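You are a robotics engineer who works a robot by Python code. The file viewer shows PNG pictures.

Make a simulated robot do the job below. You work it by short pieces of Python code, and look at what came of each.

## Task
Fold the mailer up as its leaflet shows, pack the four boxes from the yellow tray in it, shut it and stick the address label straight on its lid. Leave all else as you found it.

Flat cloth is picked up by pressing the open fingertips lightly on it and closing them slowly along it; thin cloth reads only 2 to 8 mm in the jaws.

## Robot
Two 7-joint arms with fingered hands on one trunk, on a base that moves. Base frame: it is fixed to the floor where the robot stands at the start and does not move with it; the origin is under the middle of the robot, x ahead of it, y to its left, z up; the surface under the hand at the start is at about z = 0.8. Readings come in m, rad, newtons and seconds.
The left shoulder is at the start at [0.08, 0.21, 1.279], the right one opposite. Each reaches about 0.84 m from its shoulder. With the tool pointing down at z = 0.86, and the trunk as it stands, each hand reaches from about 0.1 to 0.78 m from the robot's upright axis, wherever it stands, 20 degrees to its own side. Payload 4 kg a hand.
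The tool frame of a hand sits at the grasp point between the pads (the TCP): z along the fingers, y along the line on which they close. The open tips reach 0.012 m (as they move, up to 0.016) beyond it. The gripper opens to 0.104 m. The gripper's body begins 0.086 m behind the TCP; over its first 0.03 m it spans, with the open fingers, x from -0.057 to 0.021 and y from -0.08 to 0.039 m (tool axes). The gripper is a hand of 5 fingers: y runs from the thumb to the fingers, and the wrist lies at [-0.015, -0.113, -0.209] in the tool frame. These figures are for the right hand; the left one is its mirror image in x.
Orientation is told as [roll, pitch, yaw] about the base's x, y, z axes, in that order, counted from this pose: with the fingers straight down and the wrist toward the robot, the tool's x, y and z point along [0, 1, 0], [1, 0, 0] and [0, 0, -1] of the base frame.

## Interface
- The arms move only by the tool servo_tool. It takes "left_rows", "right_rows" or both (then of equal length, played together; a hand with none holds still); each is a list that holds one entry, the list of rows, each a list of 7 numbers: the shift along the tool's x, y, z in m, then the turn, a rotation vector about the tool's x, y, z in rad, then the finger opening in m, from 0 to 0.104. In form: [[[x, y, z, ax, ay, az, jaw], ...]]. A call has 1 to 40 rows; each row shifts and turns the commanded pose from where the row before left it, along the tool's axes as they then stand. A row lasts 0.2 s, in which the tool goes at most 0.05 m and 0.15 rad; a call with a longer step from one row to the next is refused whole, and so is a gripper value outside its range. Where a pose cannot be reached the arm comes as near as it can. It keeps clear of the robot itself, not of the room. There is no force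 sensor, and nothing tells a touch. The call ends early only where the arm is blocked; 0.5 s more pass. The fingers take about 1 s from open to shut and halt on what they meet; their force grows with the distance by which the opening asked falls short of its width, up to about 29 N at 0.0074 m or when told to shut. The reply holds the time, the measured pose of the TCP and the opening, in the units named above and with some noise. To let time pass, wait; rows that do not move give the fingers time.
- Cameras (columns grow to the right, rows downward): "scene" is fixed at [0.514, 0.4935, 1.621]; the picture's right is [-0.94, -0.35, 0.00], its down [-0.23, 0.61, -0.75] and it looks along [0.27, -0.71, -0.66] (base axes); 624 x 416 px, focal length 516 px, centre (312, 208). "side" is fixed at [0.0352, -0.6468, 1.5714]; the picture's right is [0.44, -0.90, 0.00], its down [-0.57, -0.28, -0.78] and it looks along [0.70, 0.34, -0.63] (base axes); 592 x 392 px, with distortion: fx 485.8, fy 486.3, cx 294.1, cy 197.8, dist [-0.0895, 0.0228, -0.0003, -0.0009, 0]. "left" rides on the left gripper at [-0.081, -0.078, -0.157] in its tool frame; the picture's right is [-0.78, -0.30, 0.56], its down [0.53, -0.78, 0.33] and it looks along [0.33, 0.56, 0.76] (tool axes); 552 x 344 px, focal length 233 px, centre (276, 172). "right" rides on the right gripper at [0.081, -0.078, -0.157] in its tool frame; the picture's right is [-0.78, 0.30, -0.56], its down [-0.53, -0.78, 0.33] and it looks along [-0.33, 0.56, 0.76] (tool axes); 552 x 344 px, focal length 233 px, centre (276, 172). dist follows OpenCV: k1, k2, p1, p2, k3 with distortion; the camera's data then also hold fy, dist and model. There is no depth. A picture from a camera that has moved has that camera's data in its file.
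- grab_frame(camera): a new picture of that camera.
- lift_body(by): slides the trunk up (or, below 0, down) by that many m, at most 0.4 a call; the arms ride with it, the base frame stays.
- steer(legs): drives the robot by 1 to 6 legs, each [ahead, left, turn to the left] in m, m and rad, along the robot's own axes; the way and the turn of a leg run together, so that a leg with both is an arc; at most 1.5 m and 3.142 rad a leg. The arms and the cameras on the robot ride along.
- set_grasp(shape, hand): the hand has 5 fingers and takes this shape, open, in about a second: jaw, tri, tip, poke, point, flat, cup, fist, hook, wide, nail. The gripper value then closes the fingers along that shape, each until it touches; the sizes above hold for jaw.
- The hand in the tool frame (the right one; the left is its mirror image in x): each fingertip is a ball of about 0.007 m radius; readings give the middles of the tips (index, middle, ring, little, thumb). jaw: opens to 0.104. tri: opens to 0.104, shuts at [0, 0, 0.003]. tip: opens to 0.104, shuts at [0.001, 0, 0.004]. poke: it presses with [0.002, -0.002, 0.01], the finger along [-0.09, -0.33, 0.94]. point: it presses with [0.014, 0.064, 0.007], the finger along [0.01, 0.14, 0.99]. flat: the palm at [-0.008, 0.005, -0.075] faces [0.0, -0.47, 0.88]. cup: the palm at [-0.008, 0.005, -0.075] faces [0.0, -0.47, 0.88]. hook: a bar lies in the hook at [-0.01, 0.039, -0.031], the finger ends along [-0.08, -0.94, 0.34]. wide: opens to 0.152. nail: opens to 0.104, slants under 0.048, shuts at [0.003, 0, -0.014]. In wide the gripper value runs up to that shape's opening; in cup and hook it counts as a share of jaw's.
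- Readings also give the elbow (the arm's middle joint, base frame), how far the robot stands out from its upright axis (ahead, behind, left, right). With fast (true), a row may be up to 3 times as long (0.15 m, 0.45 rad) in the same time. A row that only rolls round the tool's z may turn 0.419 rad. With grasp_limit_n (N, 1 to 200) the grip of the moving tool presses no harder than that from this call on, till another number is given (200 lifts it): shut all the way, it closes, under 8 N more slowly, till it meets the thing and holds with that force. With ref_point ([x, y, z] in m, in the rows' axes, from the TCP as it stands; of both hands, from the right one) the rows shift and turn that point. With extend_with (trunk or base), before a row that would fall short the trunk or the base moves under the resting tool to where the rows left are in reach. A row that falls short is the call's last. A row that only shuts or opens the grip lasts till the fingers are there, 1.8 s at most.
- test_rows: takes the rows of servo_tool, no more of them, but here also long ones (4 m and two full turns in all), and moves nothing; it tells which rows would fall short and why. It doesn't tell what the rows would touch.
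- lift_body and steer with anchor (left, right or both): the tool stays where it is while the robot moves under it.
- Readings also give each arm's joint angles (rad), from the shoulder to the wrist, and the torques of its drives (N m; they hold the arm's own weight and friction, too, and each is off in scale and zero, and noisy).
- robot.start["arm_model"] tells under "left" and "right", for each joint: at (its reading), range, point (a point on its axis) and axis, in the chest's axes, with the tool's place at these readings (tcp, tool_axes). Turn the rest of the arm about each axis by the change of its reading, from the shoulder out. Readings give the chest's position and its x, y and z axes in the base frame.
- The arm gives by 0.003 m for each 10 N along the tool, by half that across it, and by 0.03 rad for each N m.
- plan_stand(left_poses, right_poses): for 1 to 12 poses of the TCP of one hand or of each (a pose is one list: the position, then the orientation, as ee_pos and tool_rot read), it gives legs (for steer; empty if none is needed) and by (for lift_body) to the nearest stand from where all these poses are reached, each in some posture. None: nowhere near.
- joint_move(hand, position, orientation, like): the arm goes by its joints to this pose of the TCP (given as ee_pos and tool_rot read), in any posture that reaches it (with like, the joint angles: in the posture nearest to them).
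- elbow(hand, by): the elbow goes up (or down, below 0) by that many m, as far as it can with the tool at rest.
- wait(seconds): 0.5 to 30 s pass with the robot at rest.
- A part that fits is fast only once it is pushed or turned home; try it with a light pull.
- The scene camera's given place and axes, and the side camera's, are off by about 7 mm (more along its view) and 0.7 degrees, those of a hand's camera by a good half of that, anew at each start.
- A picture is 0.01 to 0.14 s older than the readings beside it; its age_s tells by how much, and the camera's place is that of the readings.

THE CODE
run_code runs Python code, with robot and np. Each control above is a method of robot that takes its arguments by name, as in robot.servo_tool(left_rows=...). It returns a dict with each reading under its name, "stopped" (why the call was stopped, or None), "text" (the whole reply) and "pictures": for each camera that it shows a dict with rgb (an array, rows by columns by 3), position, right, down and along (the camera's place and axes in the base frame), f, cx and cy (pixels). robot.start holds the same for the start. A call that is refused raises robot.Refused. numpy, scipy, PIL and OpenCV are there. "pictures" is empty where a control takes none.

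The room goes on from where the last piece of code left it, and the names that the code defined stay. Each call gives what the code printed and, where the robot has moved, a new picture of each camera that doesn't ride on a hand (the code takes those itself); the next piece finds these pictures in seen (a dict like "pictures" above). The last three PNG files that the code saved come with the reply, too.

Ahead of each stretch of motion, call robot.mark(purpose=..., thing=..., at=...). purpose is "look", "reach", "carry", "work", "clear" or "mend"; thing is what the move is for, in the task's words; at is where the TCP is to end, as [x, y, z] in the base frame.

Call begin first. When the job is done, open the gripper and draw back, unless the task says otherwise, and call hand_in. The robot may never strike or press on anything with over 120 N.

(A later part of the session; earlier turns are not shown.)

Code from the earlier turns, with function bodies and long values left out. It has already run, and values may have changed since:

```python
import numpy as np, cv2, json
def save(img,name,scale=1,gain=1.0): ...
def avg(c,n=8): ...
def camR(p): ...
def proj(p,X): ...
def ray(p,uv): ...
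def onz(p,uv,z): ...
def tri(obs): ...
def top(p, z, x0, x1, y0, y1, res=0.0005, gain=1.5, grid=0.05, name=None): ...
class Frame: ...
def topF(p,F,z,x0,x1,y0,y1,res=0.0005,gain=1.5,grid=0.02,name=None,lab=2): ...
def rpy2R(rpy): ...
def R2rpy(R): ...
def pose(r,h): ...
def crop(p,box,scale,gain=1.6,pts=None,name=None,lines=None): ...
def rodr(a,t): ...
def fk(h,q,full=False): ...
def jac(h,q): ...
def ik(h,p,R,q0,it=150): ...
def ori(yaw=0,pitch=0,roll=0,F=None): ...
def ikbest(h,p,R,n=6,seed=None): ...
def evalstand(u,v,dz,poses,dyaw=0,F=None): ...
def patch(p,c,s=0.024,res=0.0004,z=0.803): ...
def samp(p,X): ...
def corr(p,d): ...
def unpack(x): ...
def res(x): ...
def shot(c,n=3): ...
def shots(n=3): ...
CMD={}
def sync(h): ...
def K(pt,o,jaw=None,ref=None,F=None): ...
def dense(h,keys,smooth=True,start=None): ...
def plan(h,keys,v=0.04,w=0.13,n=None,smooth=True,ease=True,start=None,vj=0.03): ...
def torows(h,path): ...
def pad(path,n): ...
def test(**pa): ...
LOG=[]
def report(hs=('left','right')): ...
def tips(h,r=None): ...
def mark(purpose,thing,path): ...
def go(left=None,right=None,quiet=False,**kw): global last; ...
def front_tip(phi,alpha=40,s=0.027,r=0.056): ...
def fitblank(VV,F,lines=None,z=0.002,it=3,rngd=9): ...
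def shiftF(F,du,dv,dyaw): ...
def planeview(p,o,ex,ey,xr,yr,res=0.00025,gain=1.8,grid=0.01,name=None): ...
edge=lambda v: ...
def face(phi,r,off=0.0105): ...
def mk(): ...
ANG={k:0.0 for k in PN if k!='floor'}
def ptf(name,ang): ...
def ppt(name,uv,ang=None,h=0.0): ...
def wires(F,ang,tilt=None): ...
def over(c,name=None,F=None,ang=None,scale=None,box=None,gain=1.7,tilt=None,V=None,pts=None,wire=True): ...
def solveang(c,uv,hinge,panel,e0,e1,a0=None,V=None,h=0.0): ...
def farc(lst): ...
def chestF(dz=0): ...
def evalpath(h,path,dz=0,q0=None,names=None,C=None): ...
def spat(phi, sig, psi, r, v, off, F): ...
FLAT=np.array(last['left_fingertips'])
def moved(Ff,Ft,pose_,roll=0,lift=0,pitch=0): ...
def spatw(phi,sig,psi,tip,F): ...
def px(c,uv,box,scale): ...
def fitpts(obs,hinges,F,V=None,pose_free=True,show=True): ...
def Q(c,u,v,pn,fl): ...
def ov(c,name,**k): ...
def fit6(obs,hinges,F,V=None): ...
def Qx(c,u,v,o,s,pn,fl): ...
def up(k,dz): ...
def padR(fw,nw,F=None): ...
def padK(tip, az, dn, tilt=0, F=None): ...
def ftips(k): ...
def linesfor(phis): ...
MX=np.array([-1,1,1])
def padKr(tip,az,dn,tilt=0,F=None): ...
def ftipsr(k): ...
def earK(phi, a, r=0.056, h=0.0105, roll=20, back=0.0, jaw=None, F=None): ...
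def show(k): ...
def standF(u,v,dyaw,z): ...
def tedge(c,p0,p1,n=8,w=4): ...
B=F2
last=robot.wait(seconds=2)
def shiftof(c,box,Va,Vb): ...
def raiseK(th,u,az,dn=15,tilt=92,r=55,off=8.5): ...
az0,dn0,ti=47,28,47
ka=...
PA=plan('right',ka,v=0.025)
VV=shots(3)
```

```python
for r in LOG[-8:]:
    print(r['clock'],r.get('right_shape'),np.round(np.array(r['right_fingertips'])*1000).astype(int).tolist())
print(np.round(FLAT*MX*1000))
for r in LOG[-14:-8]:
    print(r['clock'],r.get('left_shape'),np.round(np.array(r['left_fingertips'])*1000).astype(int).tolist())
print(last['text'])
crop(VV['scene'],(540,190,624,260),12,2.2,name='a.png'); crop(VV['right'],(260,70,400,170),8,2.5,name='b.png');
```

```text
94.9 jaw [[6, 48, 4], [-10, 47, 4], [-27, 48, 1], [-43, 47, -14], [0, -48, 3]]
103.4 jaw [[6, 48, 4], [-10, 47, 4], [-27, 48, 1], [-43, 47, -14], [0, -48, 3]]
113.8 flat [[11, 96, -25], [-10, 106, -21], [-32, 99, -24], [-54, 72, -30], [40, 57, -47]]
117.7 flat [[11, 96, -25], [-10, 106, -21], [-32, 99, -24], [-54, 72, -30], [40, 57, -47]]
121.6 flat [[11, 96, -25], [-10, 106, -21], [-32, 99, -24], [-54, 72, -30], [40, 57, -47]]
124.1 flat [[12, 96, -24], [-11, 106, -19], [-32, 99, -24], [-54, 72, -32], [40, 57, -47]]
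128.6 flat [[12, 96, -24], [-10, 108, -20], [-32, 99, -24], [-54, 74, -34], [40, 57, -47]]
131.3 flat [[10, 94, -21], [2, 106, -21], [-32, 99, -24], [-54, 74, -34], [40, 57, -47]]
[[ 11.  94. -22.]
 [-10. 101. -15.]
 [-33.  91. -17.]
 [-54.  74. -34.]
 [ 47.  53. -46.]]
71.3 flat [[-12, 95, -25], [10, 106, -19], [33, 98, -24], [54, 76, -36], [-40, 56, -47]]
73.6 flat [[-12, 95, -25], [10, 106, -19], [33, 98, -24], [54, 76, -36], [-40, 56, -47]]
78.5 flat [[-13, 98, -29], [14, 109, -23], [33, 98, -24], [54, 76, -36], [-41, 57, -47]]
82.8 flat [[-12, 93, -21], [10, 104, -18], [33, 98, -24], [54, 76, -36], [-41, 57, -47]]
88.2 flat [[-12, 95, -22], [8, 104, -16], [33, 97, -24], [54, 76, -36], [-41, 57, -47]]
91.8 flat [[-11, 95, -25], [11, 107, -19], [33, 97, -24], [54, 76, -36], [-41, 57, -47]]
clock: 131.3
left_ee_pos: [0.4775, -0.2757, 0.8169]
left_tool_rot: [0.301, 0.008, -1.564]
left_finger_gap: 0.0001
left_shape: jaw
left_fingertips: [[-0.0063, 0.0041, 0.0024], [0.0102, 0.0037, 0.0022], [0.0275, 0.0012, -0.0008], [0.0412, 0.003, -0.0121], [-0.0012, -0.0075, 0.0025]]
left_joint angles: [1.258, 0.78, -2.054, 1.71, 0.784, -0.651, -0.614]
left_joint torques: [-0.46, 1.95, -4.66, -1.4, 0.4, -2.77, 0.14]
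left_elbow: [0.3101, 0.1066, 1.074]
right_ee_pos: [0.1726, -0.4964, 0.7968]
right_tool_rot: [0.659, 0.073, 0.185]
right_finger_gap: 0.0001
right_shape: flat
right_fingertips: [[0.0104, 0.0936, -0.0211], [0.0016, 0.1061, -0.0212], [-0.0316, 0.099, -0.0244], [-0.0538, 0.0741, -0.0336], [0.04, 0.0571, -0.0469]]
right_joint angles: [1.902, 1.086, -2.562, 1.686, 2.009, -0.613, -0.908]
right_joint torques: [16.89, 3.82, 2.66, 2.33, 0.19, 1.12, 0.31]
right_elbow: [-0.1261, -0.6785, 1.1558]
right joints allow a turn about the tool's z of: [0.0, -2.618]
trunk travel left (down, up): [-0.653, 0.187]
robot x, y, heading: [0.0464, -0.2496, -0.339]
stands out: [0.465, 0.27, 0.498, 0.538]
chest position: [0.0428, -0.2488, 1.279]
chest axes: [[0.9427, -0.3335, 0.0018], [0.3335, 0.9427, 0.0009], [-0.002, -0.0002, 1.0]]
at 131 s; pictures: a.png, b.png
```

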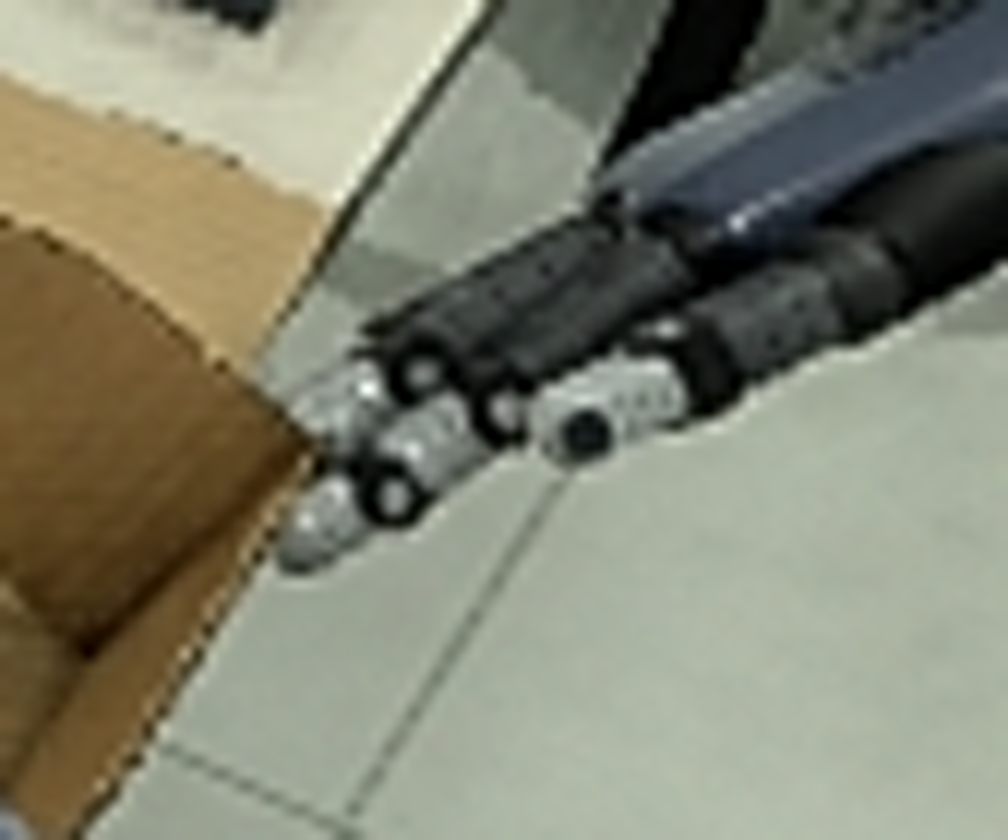

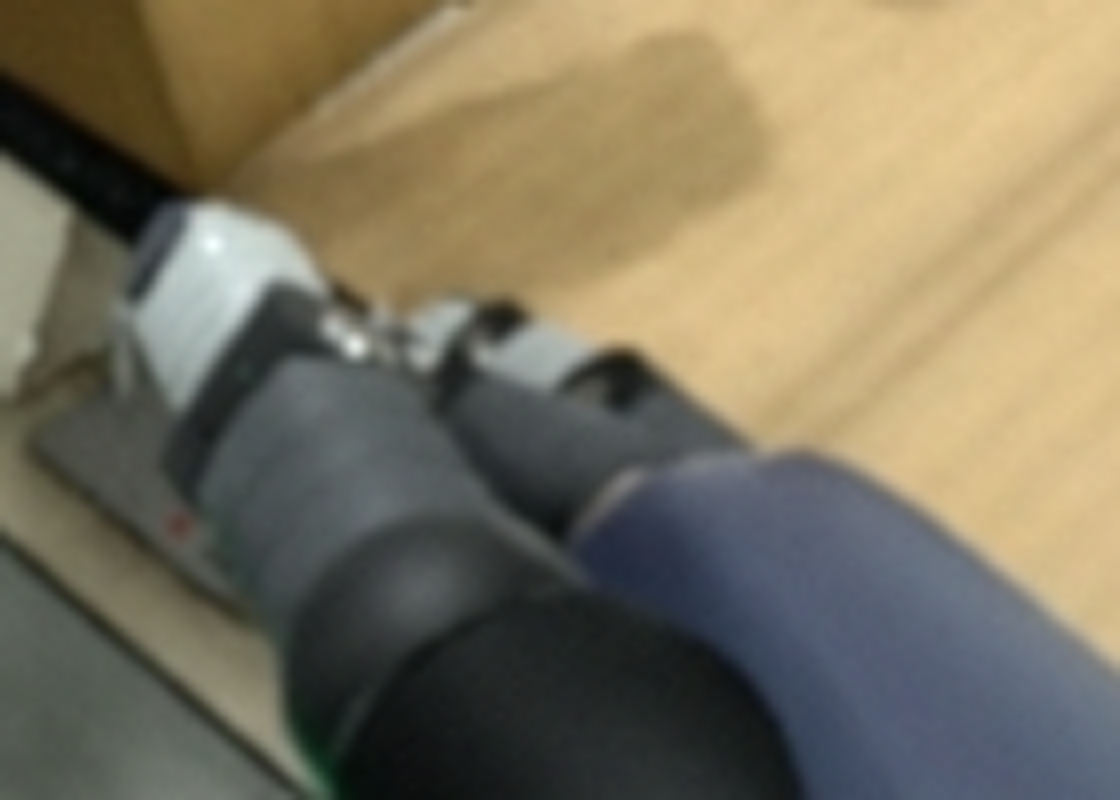

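```python
FLAT=np.array([[-11.5,95.5,-25],[10,106.5,-20],[32.5,98.5,-24],[54,75,-34],[-40,56.5,-47]])/1000; TF=FLAT[1].copy()
print('cmd now',ftipsr(CMD['right']).tolist()); p,R=pose(last,'right'); print('act now',ftipsr((p,R)).tolist())
for az0,dn0,ti in ((52,26,40),(54,26,35),(56,24,35),(52,24,35),(50,24,42)):
    k1=padKr((-92.5,-176,-8),az0+3,dn0,ti-5); k2=padKr((-88,-178,-15),az0+1,dn0,ti-2); k=padKr((-82,-178,-13),az0,dn0,ti)
    PA=plan('right',[k1,k2,k],v=0.008,w=0.08); r=robot.test_rows(right_rows=[torows('right',PA)]); print(az0,dn0,ti,len(PA),ftipsr(k1).tolist(),ftipsr(k).tolist(),r['text'][:100].split('\n')[0])
    evalpath('right',[k1,k],q0=np.array(last['right_joint angles']))
```

```text
cmd now [[-96.0, -170.0, 7.0], [-82.0, -178.0, -11.0], [-80.0, -200.0, -21.0], [-90.0, -232.0, -24.0], [-131.0, -179.0, 46.0]]
act now [[-101.0, -170.0, 17.0], [-85.0, -177.0, -1.0], [-83.0, -199.0, -11.0], [-93.0, -231.0, -15.0], [-137.0, -179.0, 54.0]]
52 26 40 6 [[-105.0, -171.0, 13.0], [-92.0, -176.0, -8.0], [-91.0, -197.0, -21.0], [-101.0, -228.0, -27.0], [-135.0, -187.0, 54.0]] [[-96.0, -172.0, 7.0], [-82.0, -178.0, -13.0], [-80.0, -199.0, -25.0], [-90.0, -231.0, -30.0], [-128.0, -185.0, 46.0]] every row is in reach
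0     err 0.000 0.00 marg 0.05 j1 [ 1.82  1.05 -2.48  1.55  2.12 -0.84 -0.87] elb [ 0.   -0.46 -0.14] wr [ 0.21 -0.38 -0.33] wr_h 0.145
1     err 0.000 0.00 marg 0.05 j1 [ 1.82  1.04 -2.5   1.56  2.11 -0.75 -0.9 ] elb [ 0.   -0.46 -0.14] wr [ 0.21 -0.38 -0.33] wr_h 0.144
54 26 35 7 [[-104.0, -172.0, 14.0], [-92.0, -176.0, -8.0], [-92.0, -196.0, -22.0], [-102.0, -227.0, -28.0], [-131.0, -189.0, 56.0]] [[-94.0, -173.0, 8.0], [-82.0, -178.0, -13.0], [-81.0, -199.0, -26.0], [-91.0, -230.0, -32.0], [-124.0, -188.0, 49.0]] every row is in reach
0     err 0.000 0.00 marg 0.06 j1 [ 1.81  1.02 -2.44  1.51  2.11 -0.93 -0.81] elb [ 0.   -0.46 -0.14] wr [ 0.22 -0.39 -0.34] wr_h 0.141
1     err 0.000 0.00 marg 0.06 j1 [ 1.81  1.02 -2.46  1.52  2.11 -0.84 -0.85] elb [ 0.   -0.46 -0.14] wr [ 0.22 -0.38 -0.34] wr_h 0.140
56 24 35 7 [[-104.0, -173.0, 14.0], [-93.0, -176.0, -8.0], [-91.0, -196.0, -22.0], [-100.0, -227.0, -30.0], [-131.0, -193.0, 55.0]] [[-95.0, -174.0, 8.0], [-82.0, -178.0, -13.0], [-80.0, -198.0, -26.0], [-89.0, -230.0, -33.0], [-125.0, -191.0, 48.0]] every row is in reach
0     err 0.000 0.00 marg 0.06 j1 [ 1.81  0.98 -2.41  1.45  2.11 -1.   -0.87] elb [ 0.   -0.46 -0.15] wr [ 0.23 -0.4  -0.35] wr_h 0.132
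1     err 0.000 0.00 marg 0.06 j1 [ 1.81  0.98 -2.42  1.47  2.11 -0.92 -0.91] elb [ 0.   -0.46 -0.15] wr [ 0.22 -0.39 -0.35] wr_h 0.132
52 24 35 7 [[-104.0, -172.0, 14.0], [-92.0, -176.0, -8.0], [-93.0, -196.0, -22.0], [-103.0, -226.0, -30.0], [-132.0, -190.0, 55.0]] [[-95.0, -173.0, 8.0], [-82.0, -178.0, -13.0], [-82.0, -198.0, -26.0], [-92.0, -229.0, -33.0], [-126.0, -188.0, 48.0]] every row is in reach
0     err 0.000 0.00 marg 0.03 j1 [ 1.84  1.01 -2.47  1.49  2.17 -0.91 -0.88] elb [-0.   -0.46 -0.15] wr [ 0.21 -0.39 -0.35] wr_h 0.132
1     err 0.000 0.00 marg 0.03 j1 [ 1.84  1.01 -2.49  1.5   2.17 -0.83 -0.92] elb [-0.   -0.46 -0.15] wr [ 0.21 -0.38 -0.35] wr_h 0.132
50 24 42 6 [[-106.0, -171.0, 12.0], [-92.0, -176.0, -8.0], [-91.0, -196.0, -21.0], [-101.0, -228.0, -27.0], [-138.0, -186.0, 52.0]] [[-96.0, -172.0, 6.0], [-82.0, -178.0, -13.0], [-80.0, -199.0, -25.0], [-90.0, -231.0, -30.0], [-131.0, -185.0, 44.0]] every row is in reach
0     err 0.000 0.00 marg 0.02 j1 [ 1.85  1.04 -2.51  1.54  2.17 -0.8  -0.96] elb [-0.01 -0.46 -0.14] wr [ 0.2  -0.38 -0.34] wr_h 0.138
1     err 0.000 0.00 marg 0.02 j1 [ 1.85  1.04 -2.53  1.56  2.16 -0.71 -1.  ] elb [-0.01 -0.46 -0.14] wr [ 0.2  -0.38 -0.34] wr_h 0.137
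at 131 s; pictures: scene, side
```

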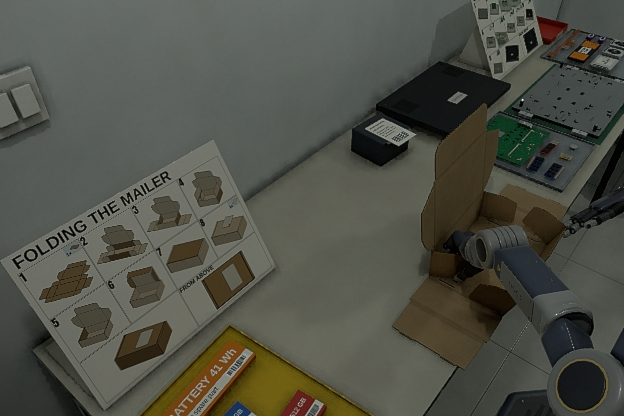

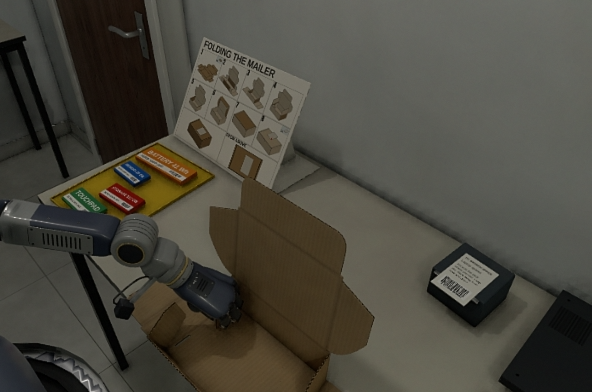

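```python
az0,dn0,ti=53,25,33
PA=plan('right',[padKr((-93,-176,-6),az0+2,dn0,ti-2),padKr((-91,-178,-15),az0+1,dn0,ti-1),padKr((-82.5,-178,-14),az0,dn0,ti)],v=0.007,w=0.07); test(right=PA)
mark('mend','mailer right side wall',PA)
go(right=PA)
print([(B.l(t)*1000).round(1) for t in tips('right')]); print(ftipsr(PA[-1]).tolist()); print(last['right_fingertips'])
VV=shots(3)
crop(VV['scene'],(540,190,624,260),12,2.2,name='a.png'); crop(VV['right'],(240,40,440,180),6,2.2,lines=wires(B,ANG),name='b.png');
```

```text
right 8 every row is in reach
t 133.4 chest z 1.2778
left tcp [30.6 94.6 17. ] ypr [-71.    0.3  17.2] err [ 0.1 -1.7 13.3] [-0.6 -0.8  0.5] gap 0.0001 q [ 1.26  0.78 -2.05  1.71  0.78 -0.65 -0.61] tau [-0.44, 2.08, -4.43, -1.32, 0.49, -2.93, 0.2]
right tcp [-187.6 -208.9    5.5] ypr [30.   3.6 49.9] err [-1.9  2.4  9.7] [ 2.  -4.   0.6] gap 0.0001 q [ 1.86  1.03 -2.5   1.52  2.22 -0.86 -0.99] tau [-0.38, 7.49, 1.79, -2.16, -1.21, 2.96, 0.96]
[array([-100.8, -169.6,   21.2]), array([ -86.9, -171.4,    8.4]), array([ -82.9, -193.5,   -9.1]), array([ -95.3, -225.4,  -18.9]), array([-129.9, -187.2,   62.7])]
[[-94.0, -173.0, 7.0], [-82.0, -178.0, -14.0], [-83.0, -198.0, -27.0], [-94.0, -229.0, -34.0], [-124.0, -189.0, 48.0]]
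[[0.0104, 0.0936, -0.0211], [-0.0043, 0.1055, -0.0198], [-0.0316, 0.099, -0.0244], [-0.0542, 0.073, -0.0334], [0.04, 0.0571, -0.0469]]
at 133 s; pictures: scene, side, a.png, b.png
```

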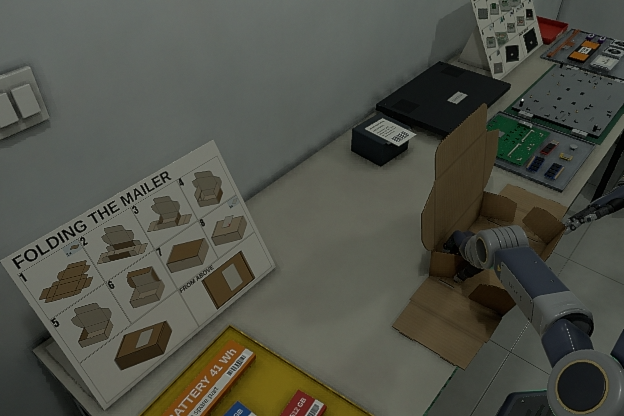

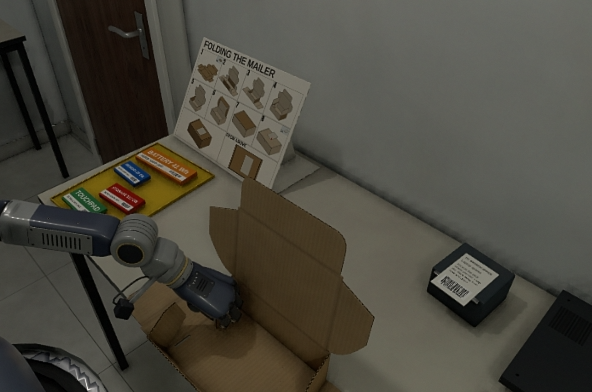

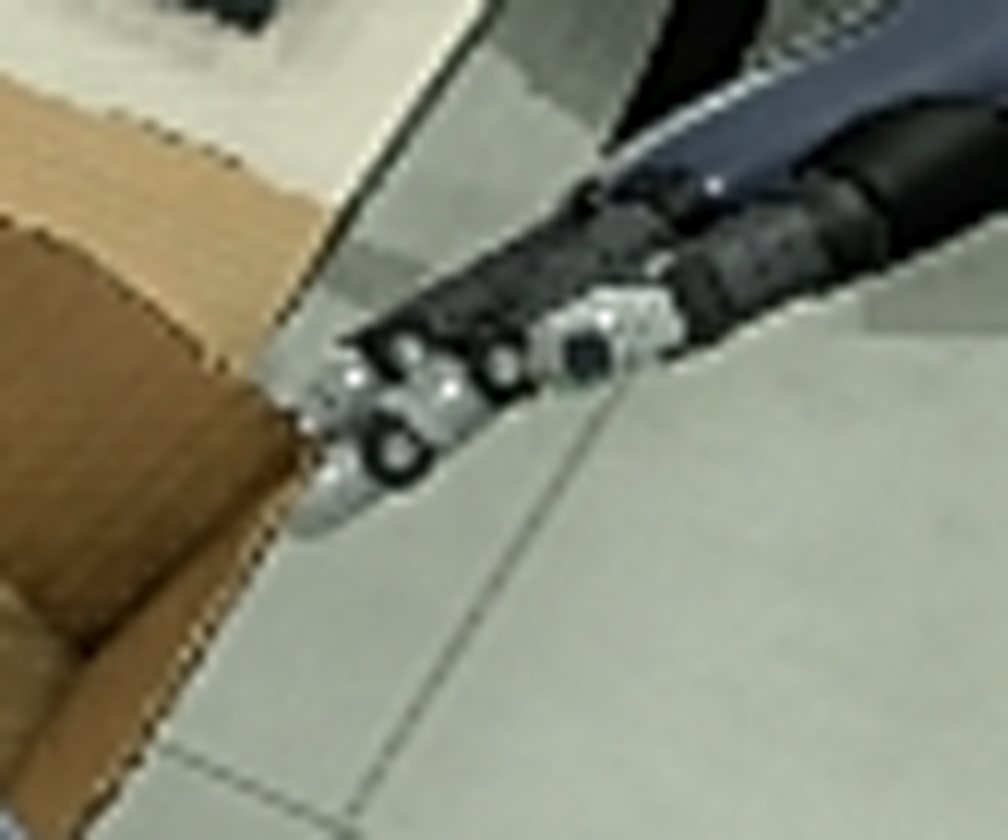

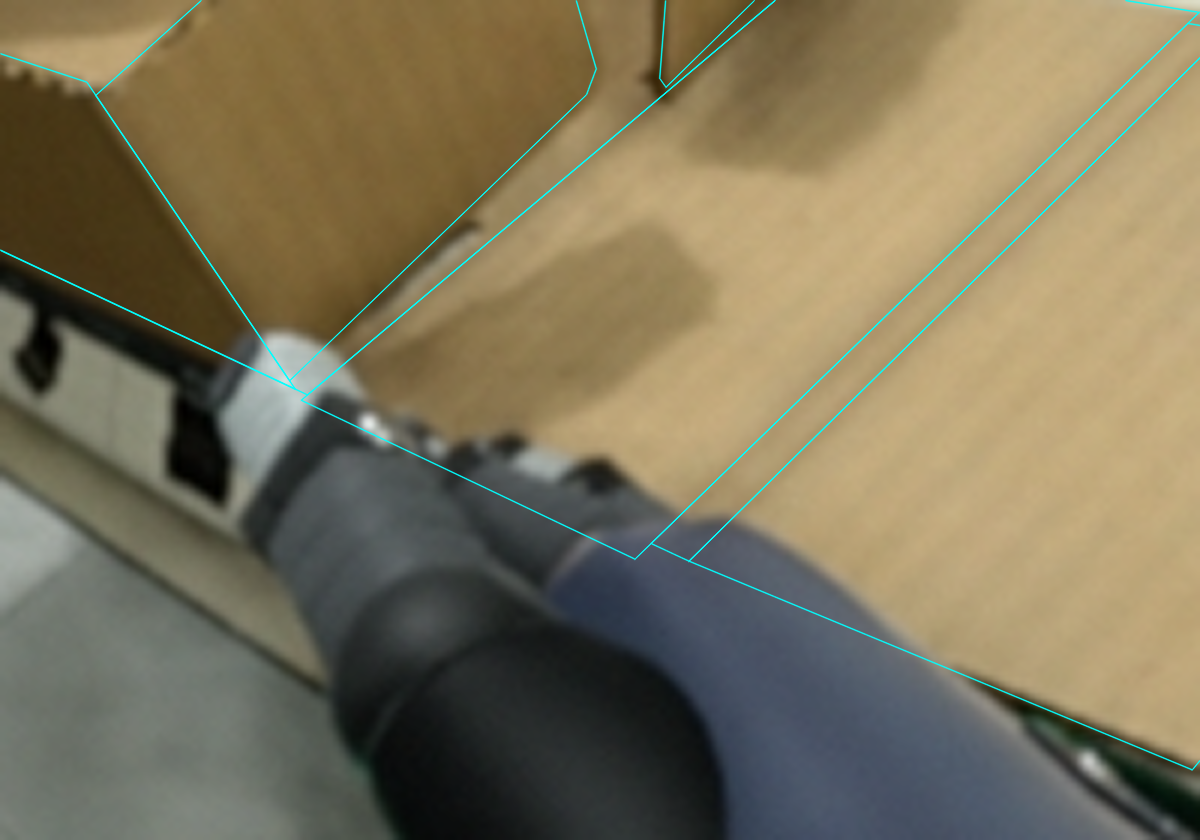

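```python
ks=[padKr((-86,-175,7),az0+1,dn0,ti-1),padKr((-98,-176,6),az0+5,dn0,ti-4),padKr((-98,-178,-16),az0+5,dn0,ti-4),padKr((-82.5,-178,-16),az0,dn0,ti)]
PA=plan('right',ks,v=0.010,w=0.08,smooth=False); 
# hit the corners exactly
PA=[]; st=None
for k in ks:
    seg=plan('right',[k],v=0.012,w=0.09,start=st,ease=False); PA+=seg; st=seg[-1]
test(right=PA)
mark('mend','mailer right side wall',PA)
go(right=PA)
print([(B.l(t)*1000).round(1) for t in tips('right')]); print(ftipsr(PA[-1]).tolist()); print(last['right_fingertips'])
VV=shots(3)
crop(VV['scene'],(540,190,624,260),12,2.2,name='a.png'); crop(VV['right'],(240,40,440,180),6,2.2,lines=wires(B,ANG),name='b.png');
```

```text
right 7 every row is in reach
t 136.0 chest z 1.2786
left tcp [30.8 94.3 16.9] ypr [-71.3   0.5  17. ] err [ 0.3 -2.  13.2] [-0.6 -0.5  0.2] gap 0.0001 q [ 1.26  0.78 -2.05  1.72  0.78 -0.66 -0.61] tau [-0.49, 2.07, -3.47, -2.37, 0.11, -2.48, 0.01]
right tcp [-186.4 -210.3   -5. ] ypr [29.6  8.2 50.2] err [-0.7  1.   1.2] [0.  0.2 0.1] gap 0.0001 q [ 1.81  1.03 -2.5   1.51  2.2  -0.82 -0.9 ] tau [-0.95, 6.9, 3.2, 3.51, 0.57, -0.57, -0.1]
[array([ -98.4, -171.4,    2.9]), array([ -87.5, -176.9,  -18.5]), array([ -84.6, -198.4,  -29.1]), array([ -94.8, -228.5,  -35.5]), array([-124.5, -187.2,   47. ])]
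[[-94.0, -173.0, 5.0], [-82.0, -178.0, -16.0], [-83.0, -198.0, -29.0], [-94.0, -229.0, -36.0], [-124.0, -189.0, 46.0]]
[[0.0104, 0.0936, -0.0211], [-0.0117, 0.1033, -0.016], [-0.0335, 0.0969, -0.024], [-0.0545, 0.0743, -0.0341], [0.04, 0.0571, -0.0469]]
at 136 s; pictures: scene, side, a.png, b.png
```

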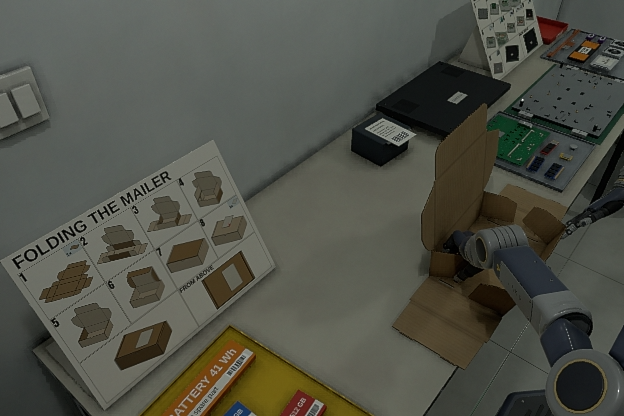

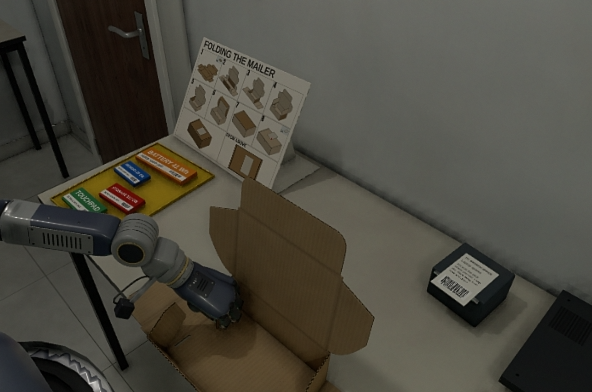

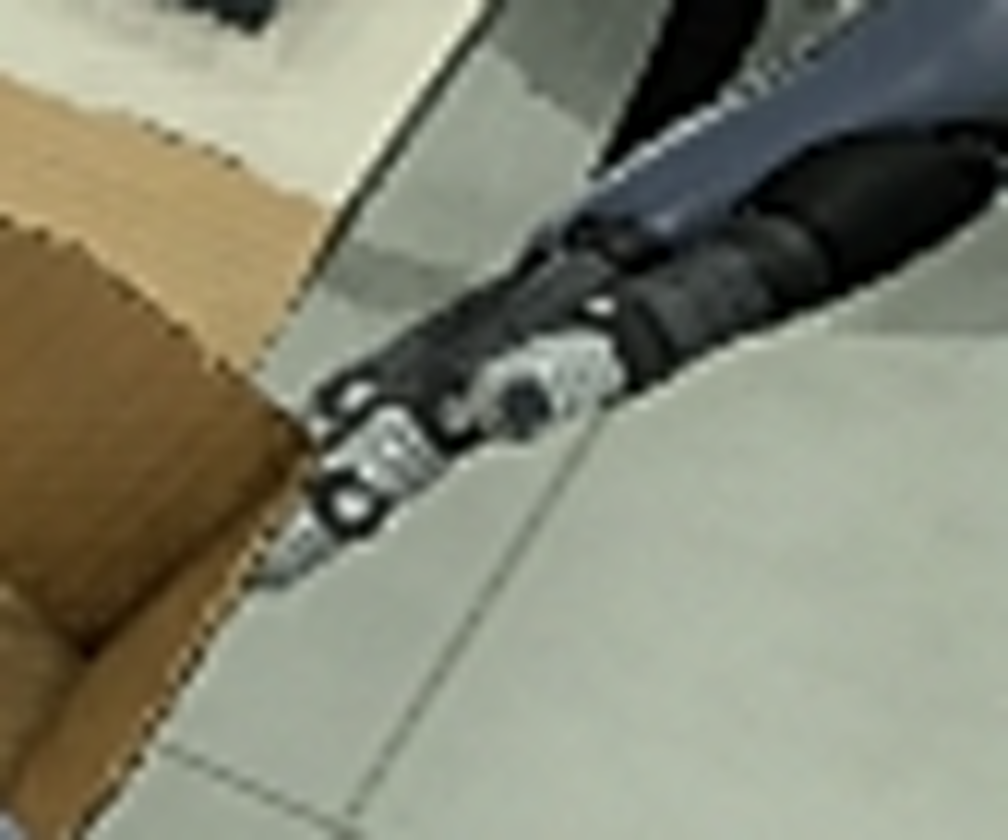

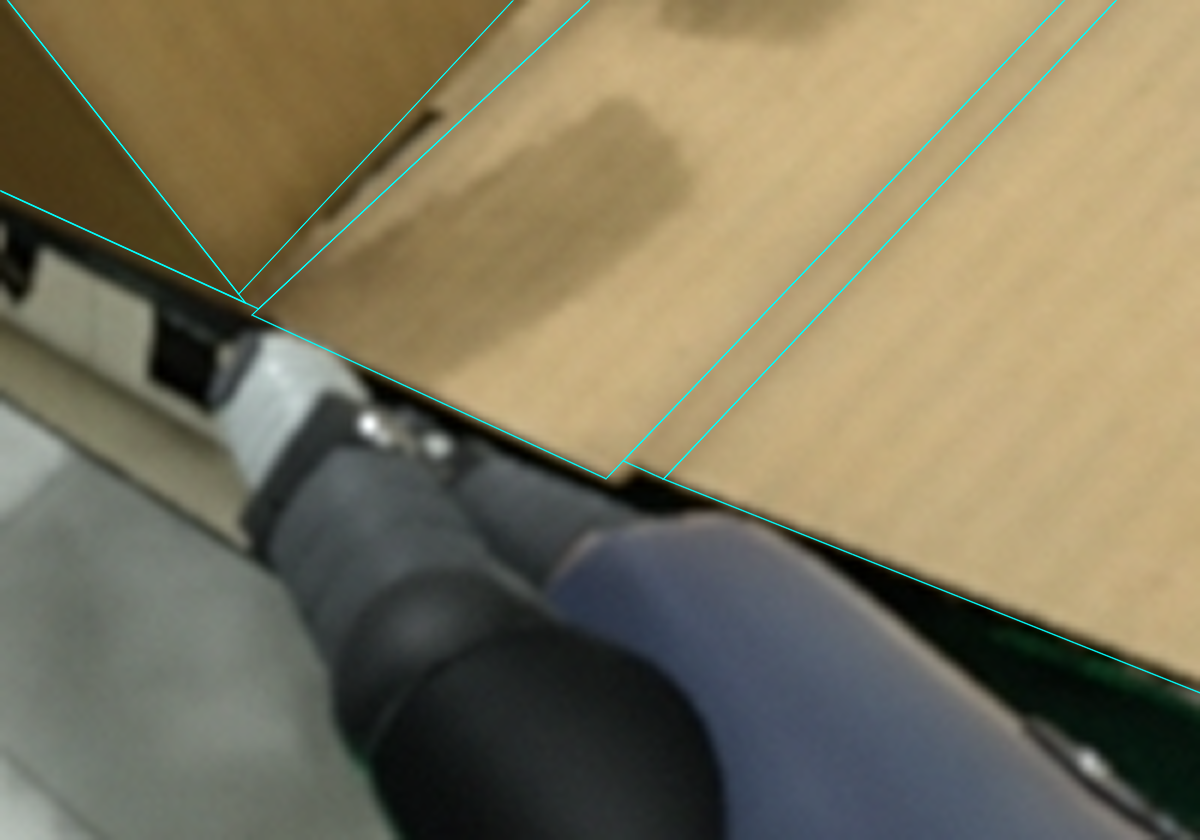

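```python
az0=51
ks=[padKr((-77,-178,-14),az0,dn0,ti),padKr((-76.5,-178,6),az0,dn0,ti),padKr((-74,-178,17),az0-2,dn0,ti+4)]
PA=[]; st=None
for k in ks:
    seg=plan('right',[k],v=0.008,w=0.09,start=st,ease=False); PA+=seg; st=seg[-1]
test(right=PA)
mark('work','mailer right side wall',PA)
go(right=PA)
print([(B.l(t)*1000).round(1) for t in tips('right')]); print(ftipsr(PA[-1]).tolist()); print(last['right_fingertips'])
VV=shots(3)
ANG.update(outR=20)
crop(VV['scene'],(480,150,624,270),8,2.0,lines=wires(B,ANG),name='a.png'); ov('right','b.png');
```

```text
right 5 every row is in reach
t 137.4 chest z 1.2784
left tcp [31.4 94.1 16.9] ypr [-71.2   0.3  17.1] err [ 0.9 -2.2 13.2] [-0.7 -0.6  0.3] gap 0.0001 q [ 1.26  0.78 -2.05  1.72  0.78 -0.65 -0.61] tau [-0.4, 1.99, -4.21, -2.35, 0.19, -2.9, 0.05]
right tcp [-180.6 -208.9   22.4] ypr [26.9  7.3 46.6] err [-1.8 -2.1 -0.6] [-0.4  0.5  0.2] gap 0.0001 q [ 1.84  1.13 -2.52  1.68  2.17 -0.7  -0.83] tau [-0.26, 5.98, 5.03, 5.81, 1.38, 0.18, -0.25]
[array([ -90.9, -172.8,   33.7]), array([ -79.8, -181.8,   11.3]), array([ -80.6, -200.3,    1.6]), array([ -93. , -231.3,   -4.7]), array([-120.1, -185.7,   75.9])]
[[-87.0, -172.0, 37.0], [-74.0, -178.0, 17.0], [-74.0, -199.0, 4.0], [-86.0, -229.0, -2.0], [-119.0, -184.0, 77.0]]
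[[0.0113, 0.0941, -0.0222], [-0.0132, 0.1027, -0.017], [-0.0321, 0.095, -0.0213], [-0.0541, 0.0709, -0.0308], [0.04, 0.0571, -0.0469]]
at 138 s; pictures: scene, side, a.png, b.png
```

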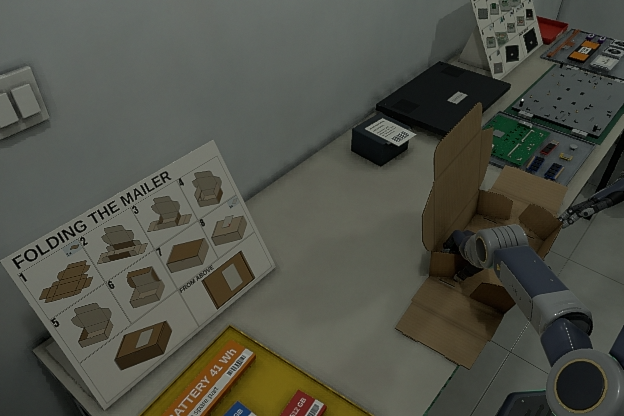

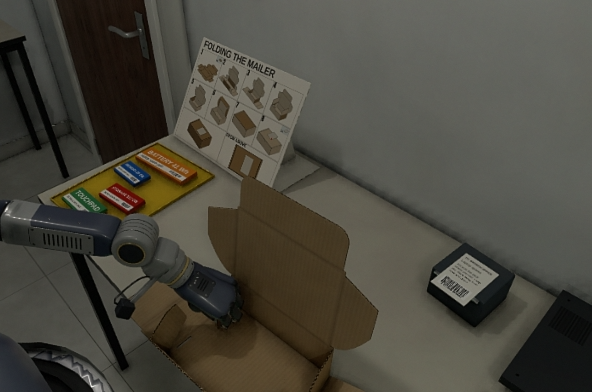

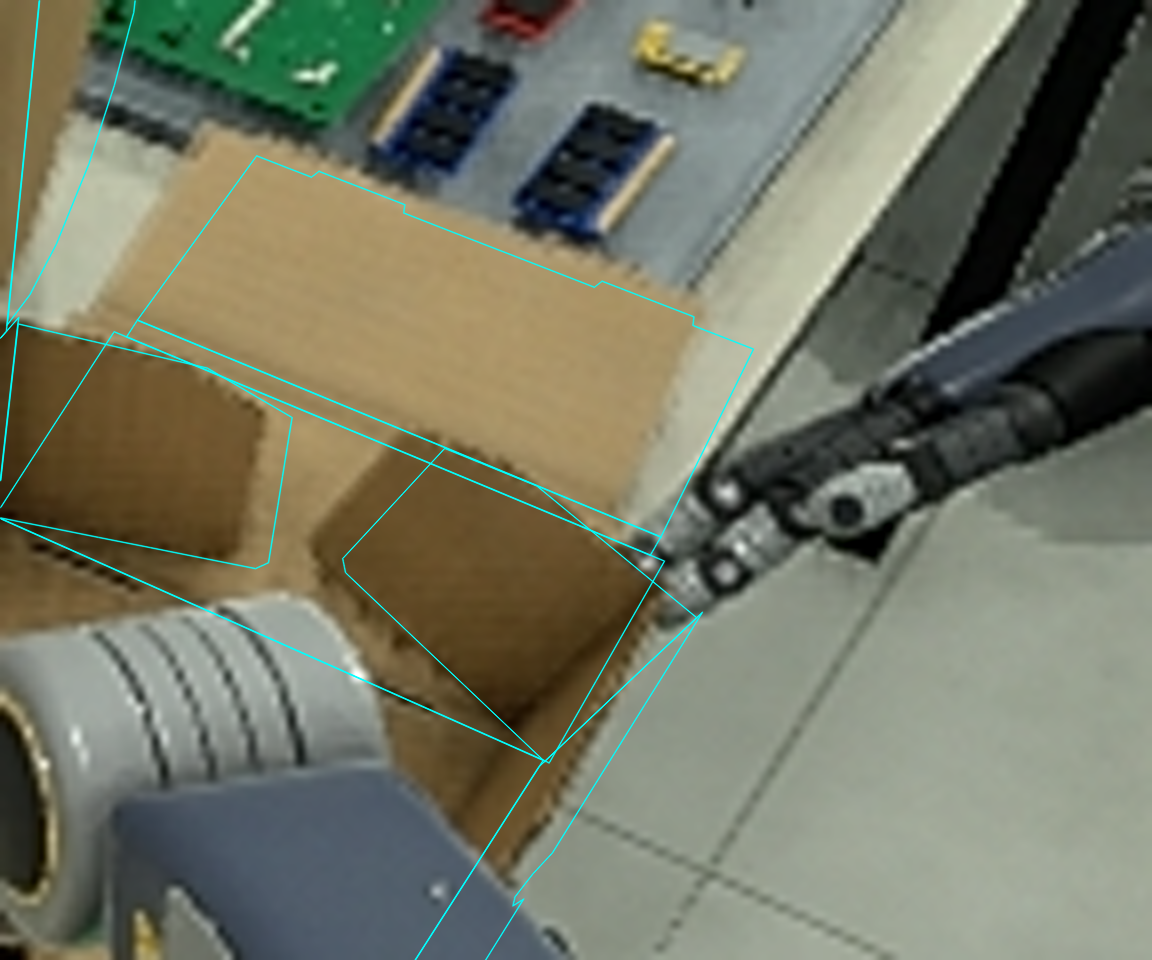

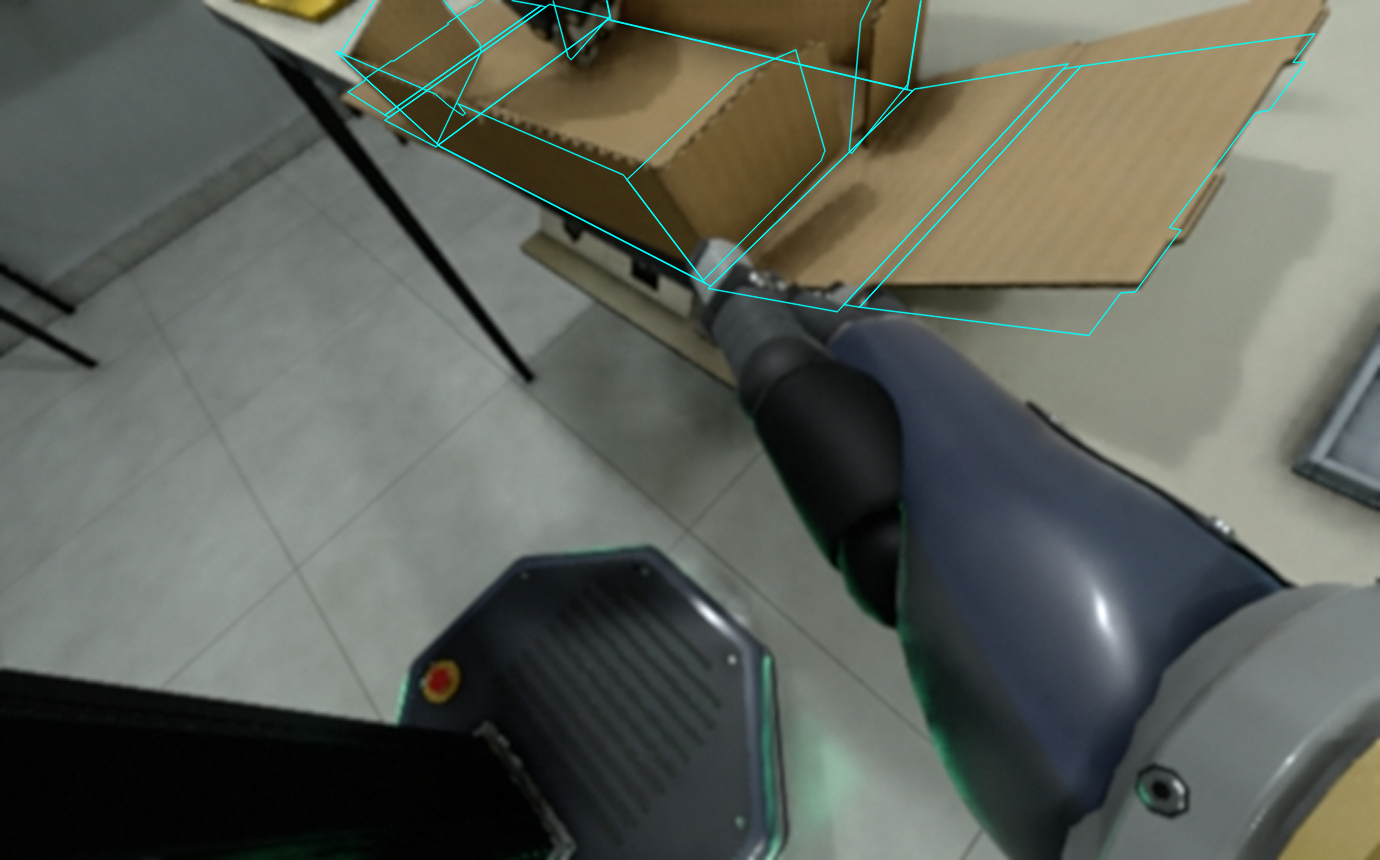

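```python
ov('left','c.png',wire=False); ov('scene','a.png',wire=False)
obs=[Q('right',657,166,'front',(-156.5,-122.4)),Q('right',1137,284,'inR',(-75.5,-280)),Q('right',1078,43,'outR',(83,-201.2)),Q('right',922,77,'outR',(83,-125.7)),Q('right',820,44,'efR',(-139,-199.2)),Qx('scene',207,128,(480,150),8,'inR',(75.5,-280)),Qx('scene',703,303,(480,150),8,'inR',(-75.5,-280)),Qx('scene',660,583,(480,150),8,'front',(-156.5,-122.4)),Qx('scene',404,432,(480,150),8,'efR',(-139,-199.2)),Qx('scene',265,408,(480,150),8,'ebR',(139,-199.2)),('scene',np.array([395,328]),'inL',(75.5,280)),('scene',np.array([470,369]),'inL',(-75.5,280))]
F2,tl=fit6(obs,['outR','inR','front','efR','ebR'],B)
ov('right','b.png',F=F2,tilt=tl)
print([(F2.l(t)*1000).round(1) for t in tips('right')])
```

```text
shift [ 4.  -2.3] 2.63 roll,pitch,z [ 0.5 -0.6  0.2] {'outR': 21.8, 'inR': 3.6, 'front': 74.3, 'efR': 79.0, 'ebR': 80.1} res [1.  0.3 0.1 0.4 1.3 0.5 0.6 1.2 0.1 0.7 0.2 0.8]
[array([-102.7, -166. ,   33.7]), array([ -92. , -175.5,   11.3]), array([ -93.6, -193.9,    1.6]), array([-107.5, -224.3,   -4.7]), array([-132.4, -177.5,   75.9])]
at 138 s; pictures: c.png, a.png, b.png
```

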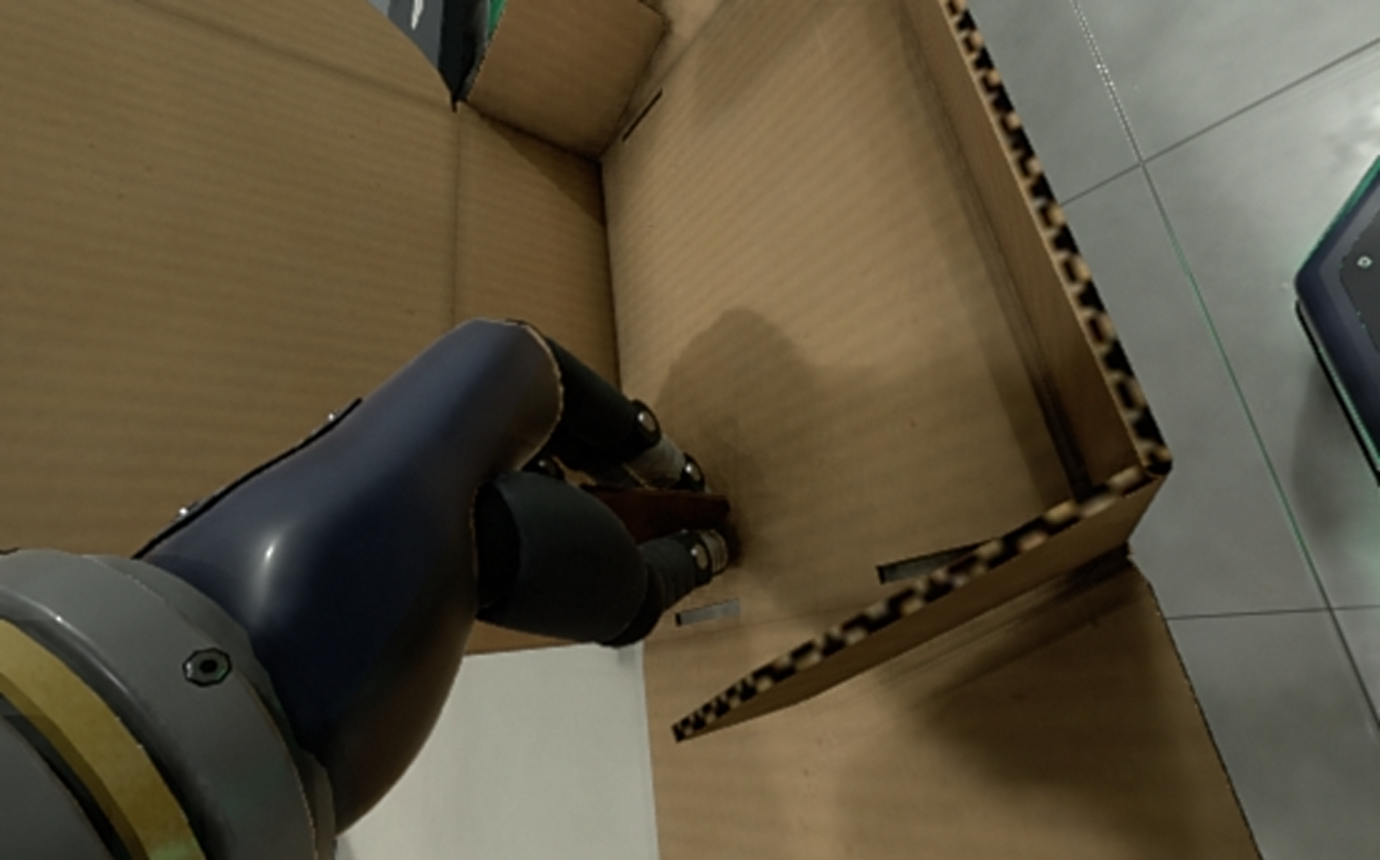

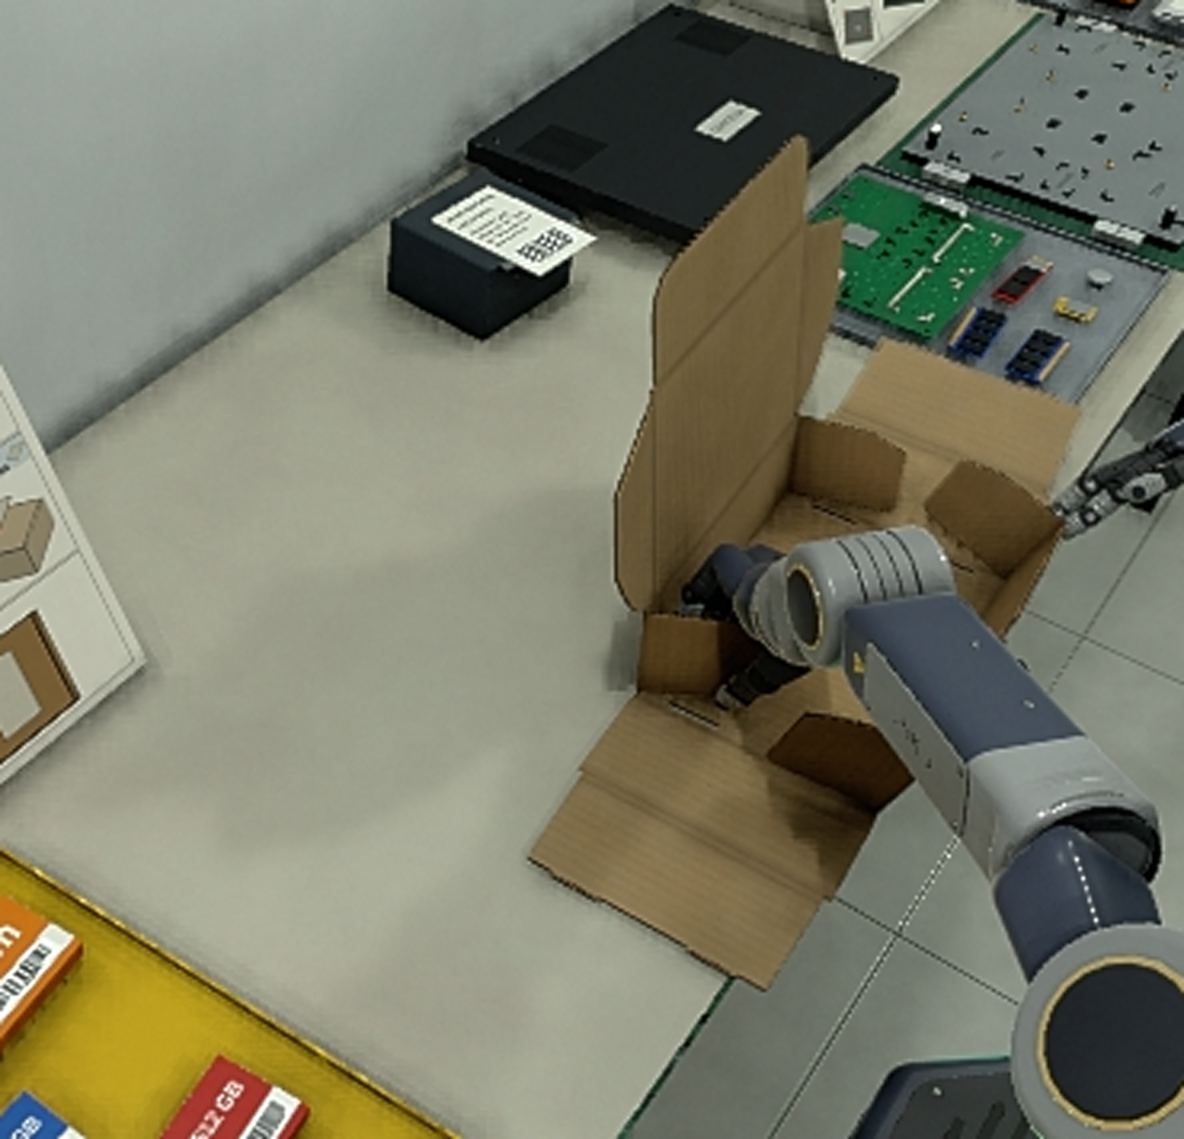

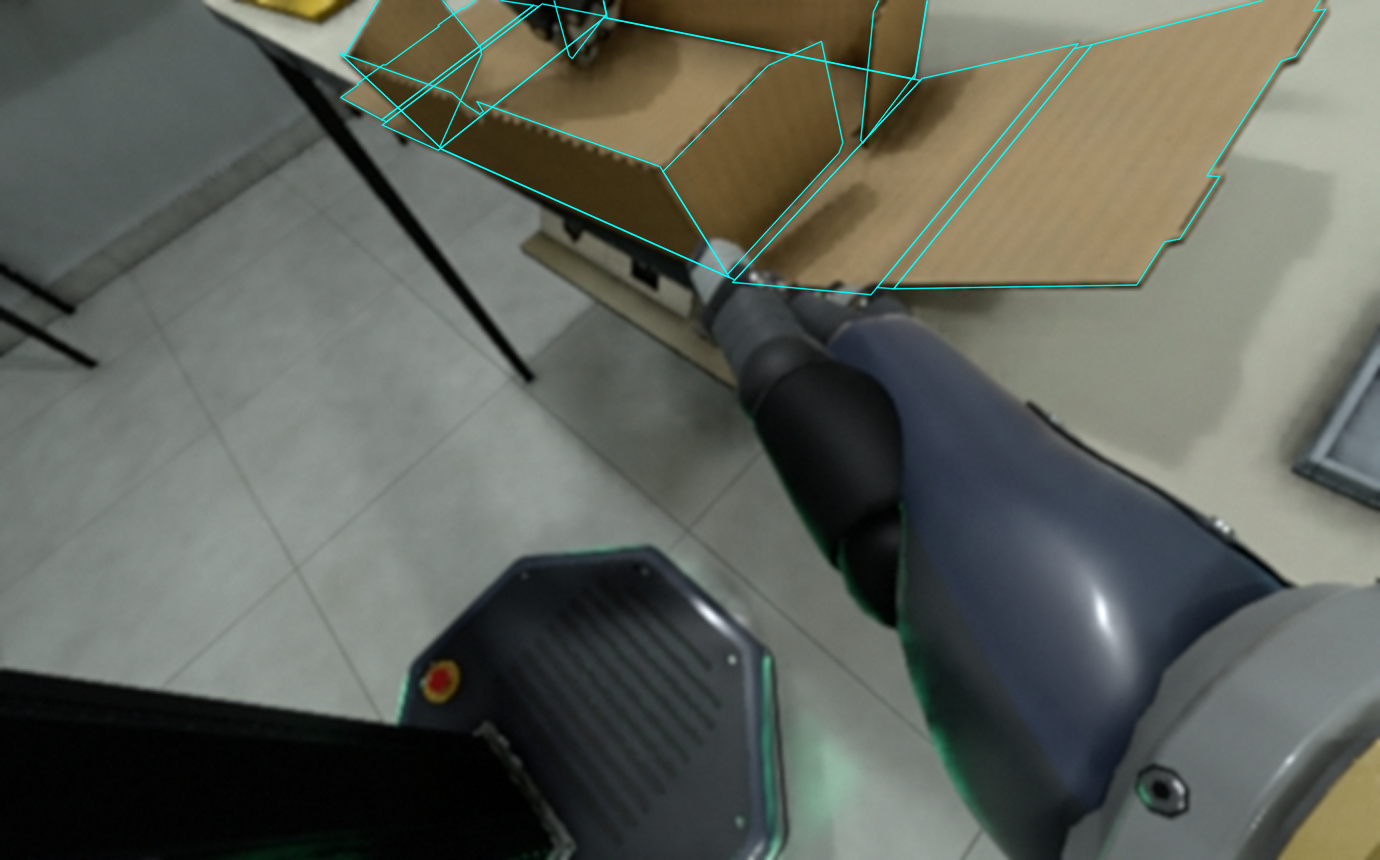

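```python
B=F2; VV=shots(8)
crop(VV['scene'],(540,190,604,250),16,2.0,pts=tips('right'),lines=wires(B,ANG),name='a.png'); crop(VV['right'],(270,80,400,160),9,2.4,pts=tips('right'),name='b.png'); crop(VV['scene'],(540,190,604,250),16,2.0,name='c.png');
```

```text
at 138 s; pictures: a.png, b.png, c.png
```

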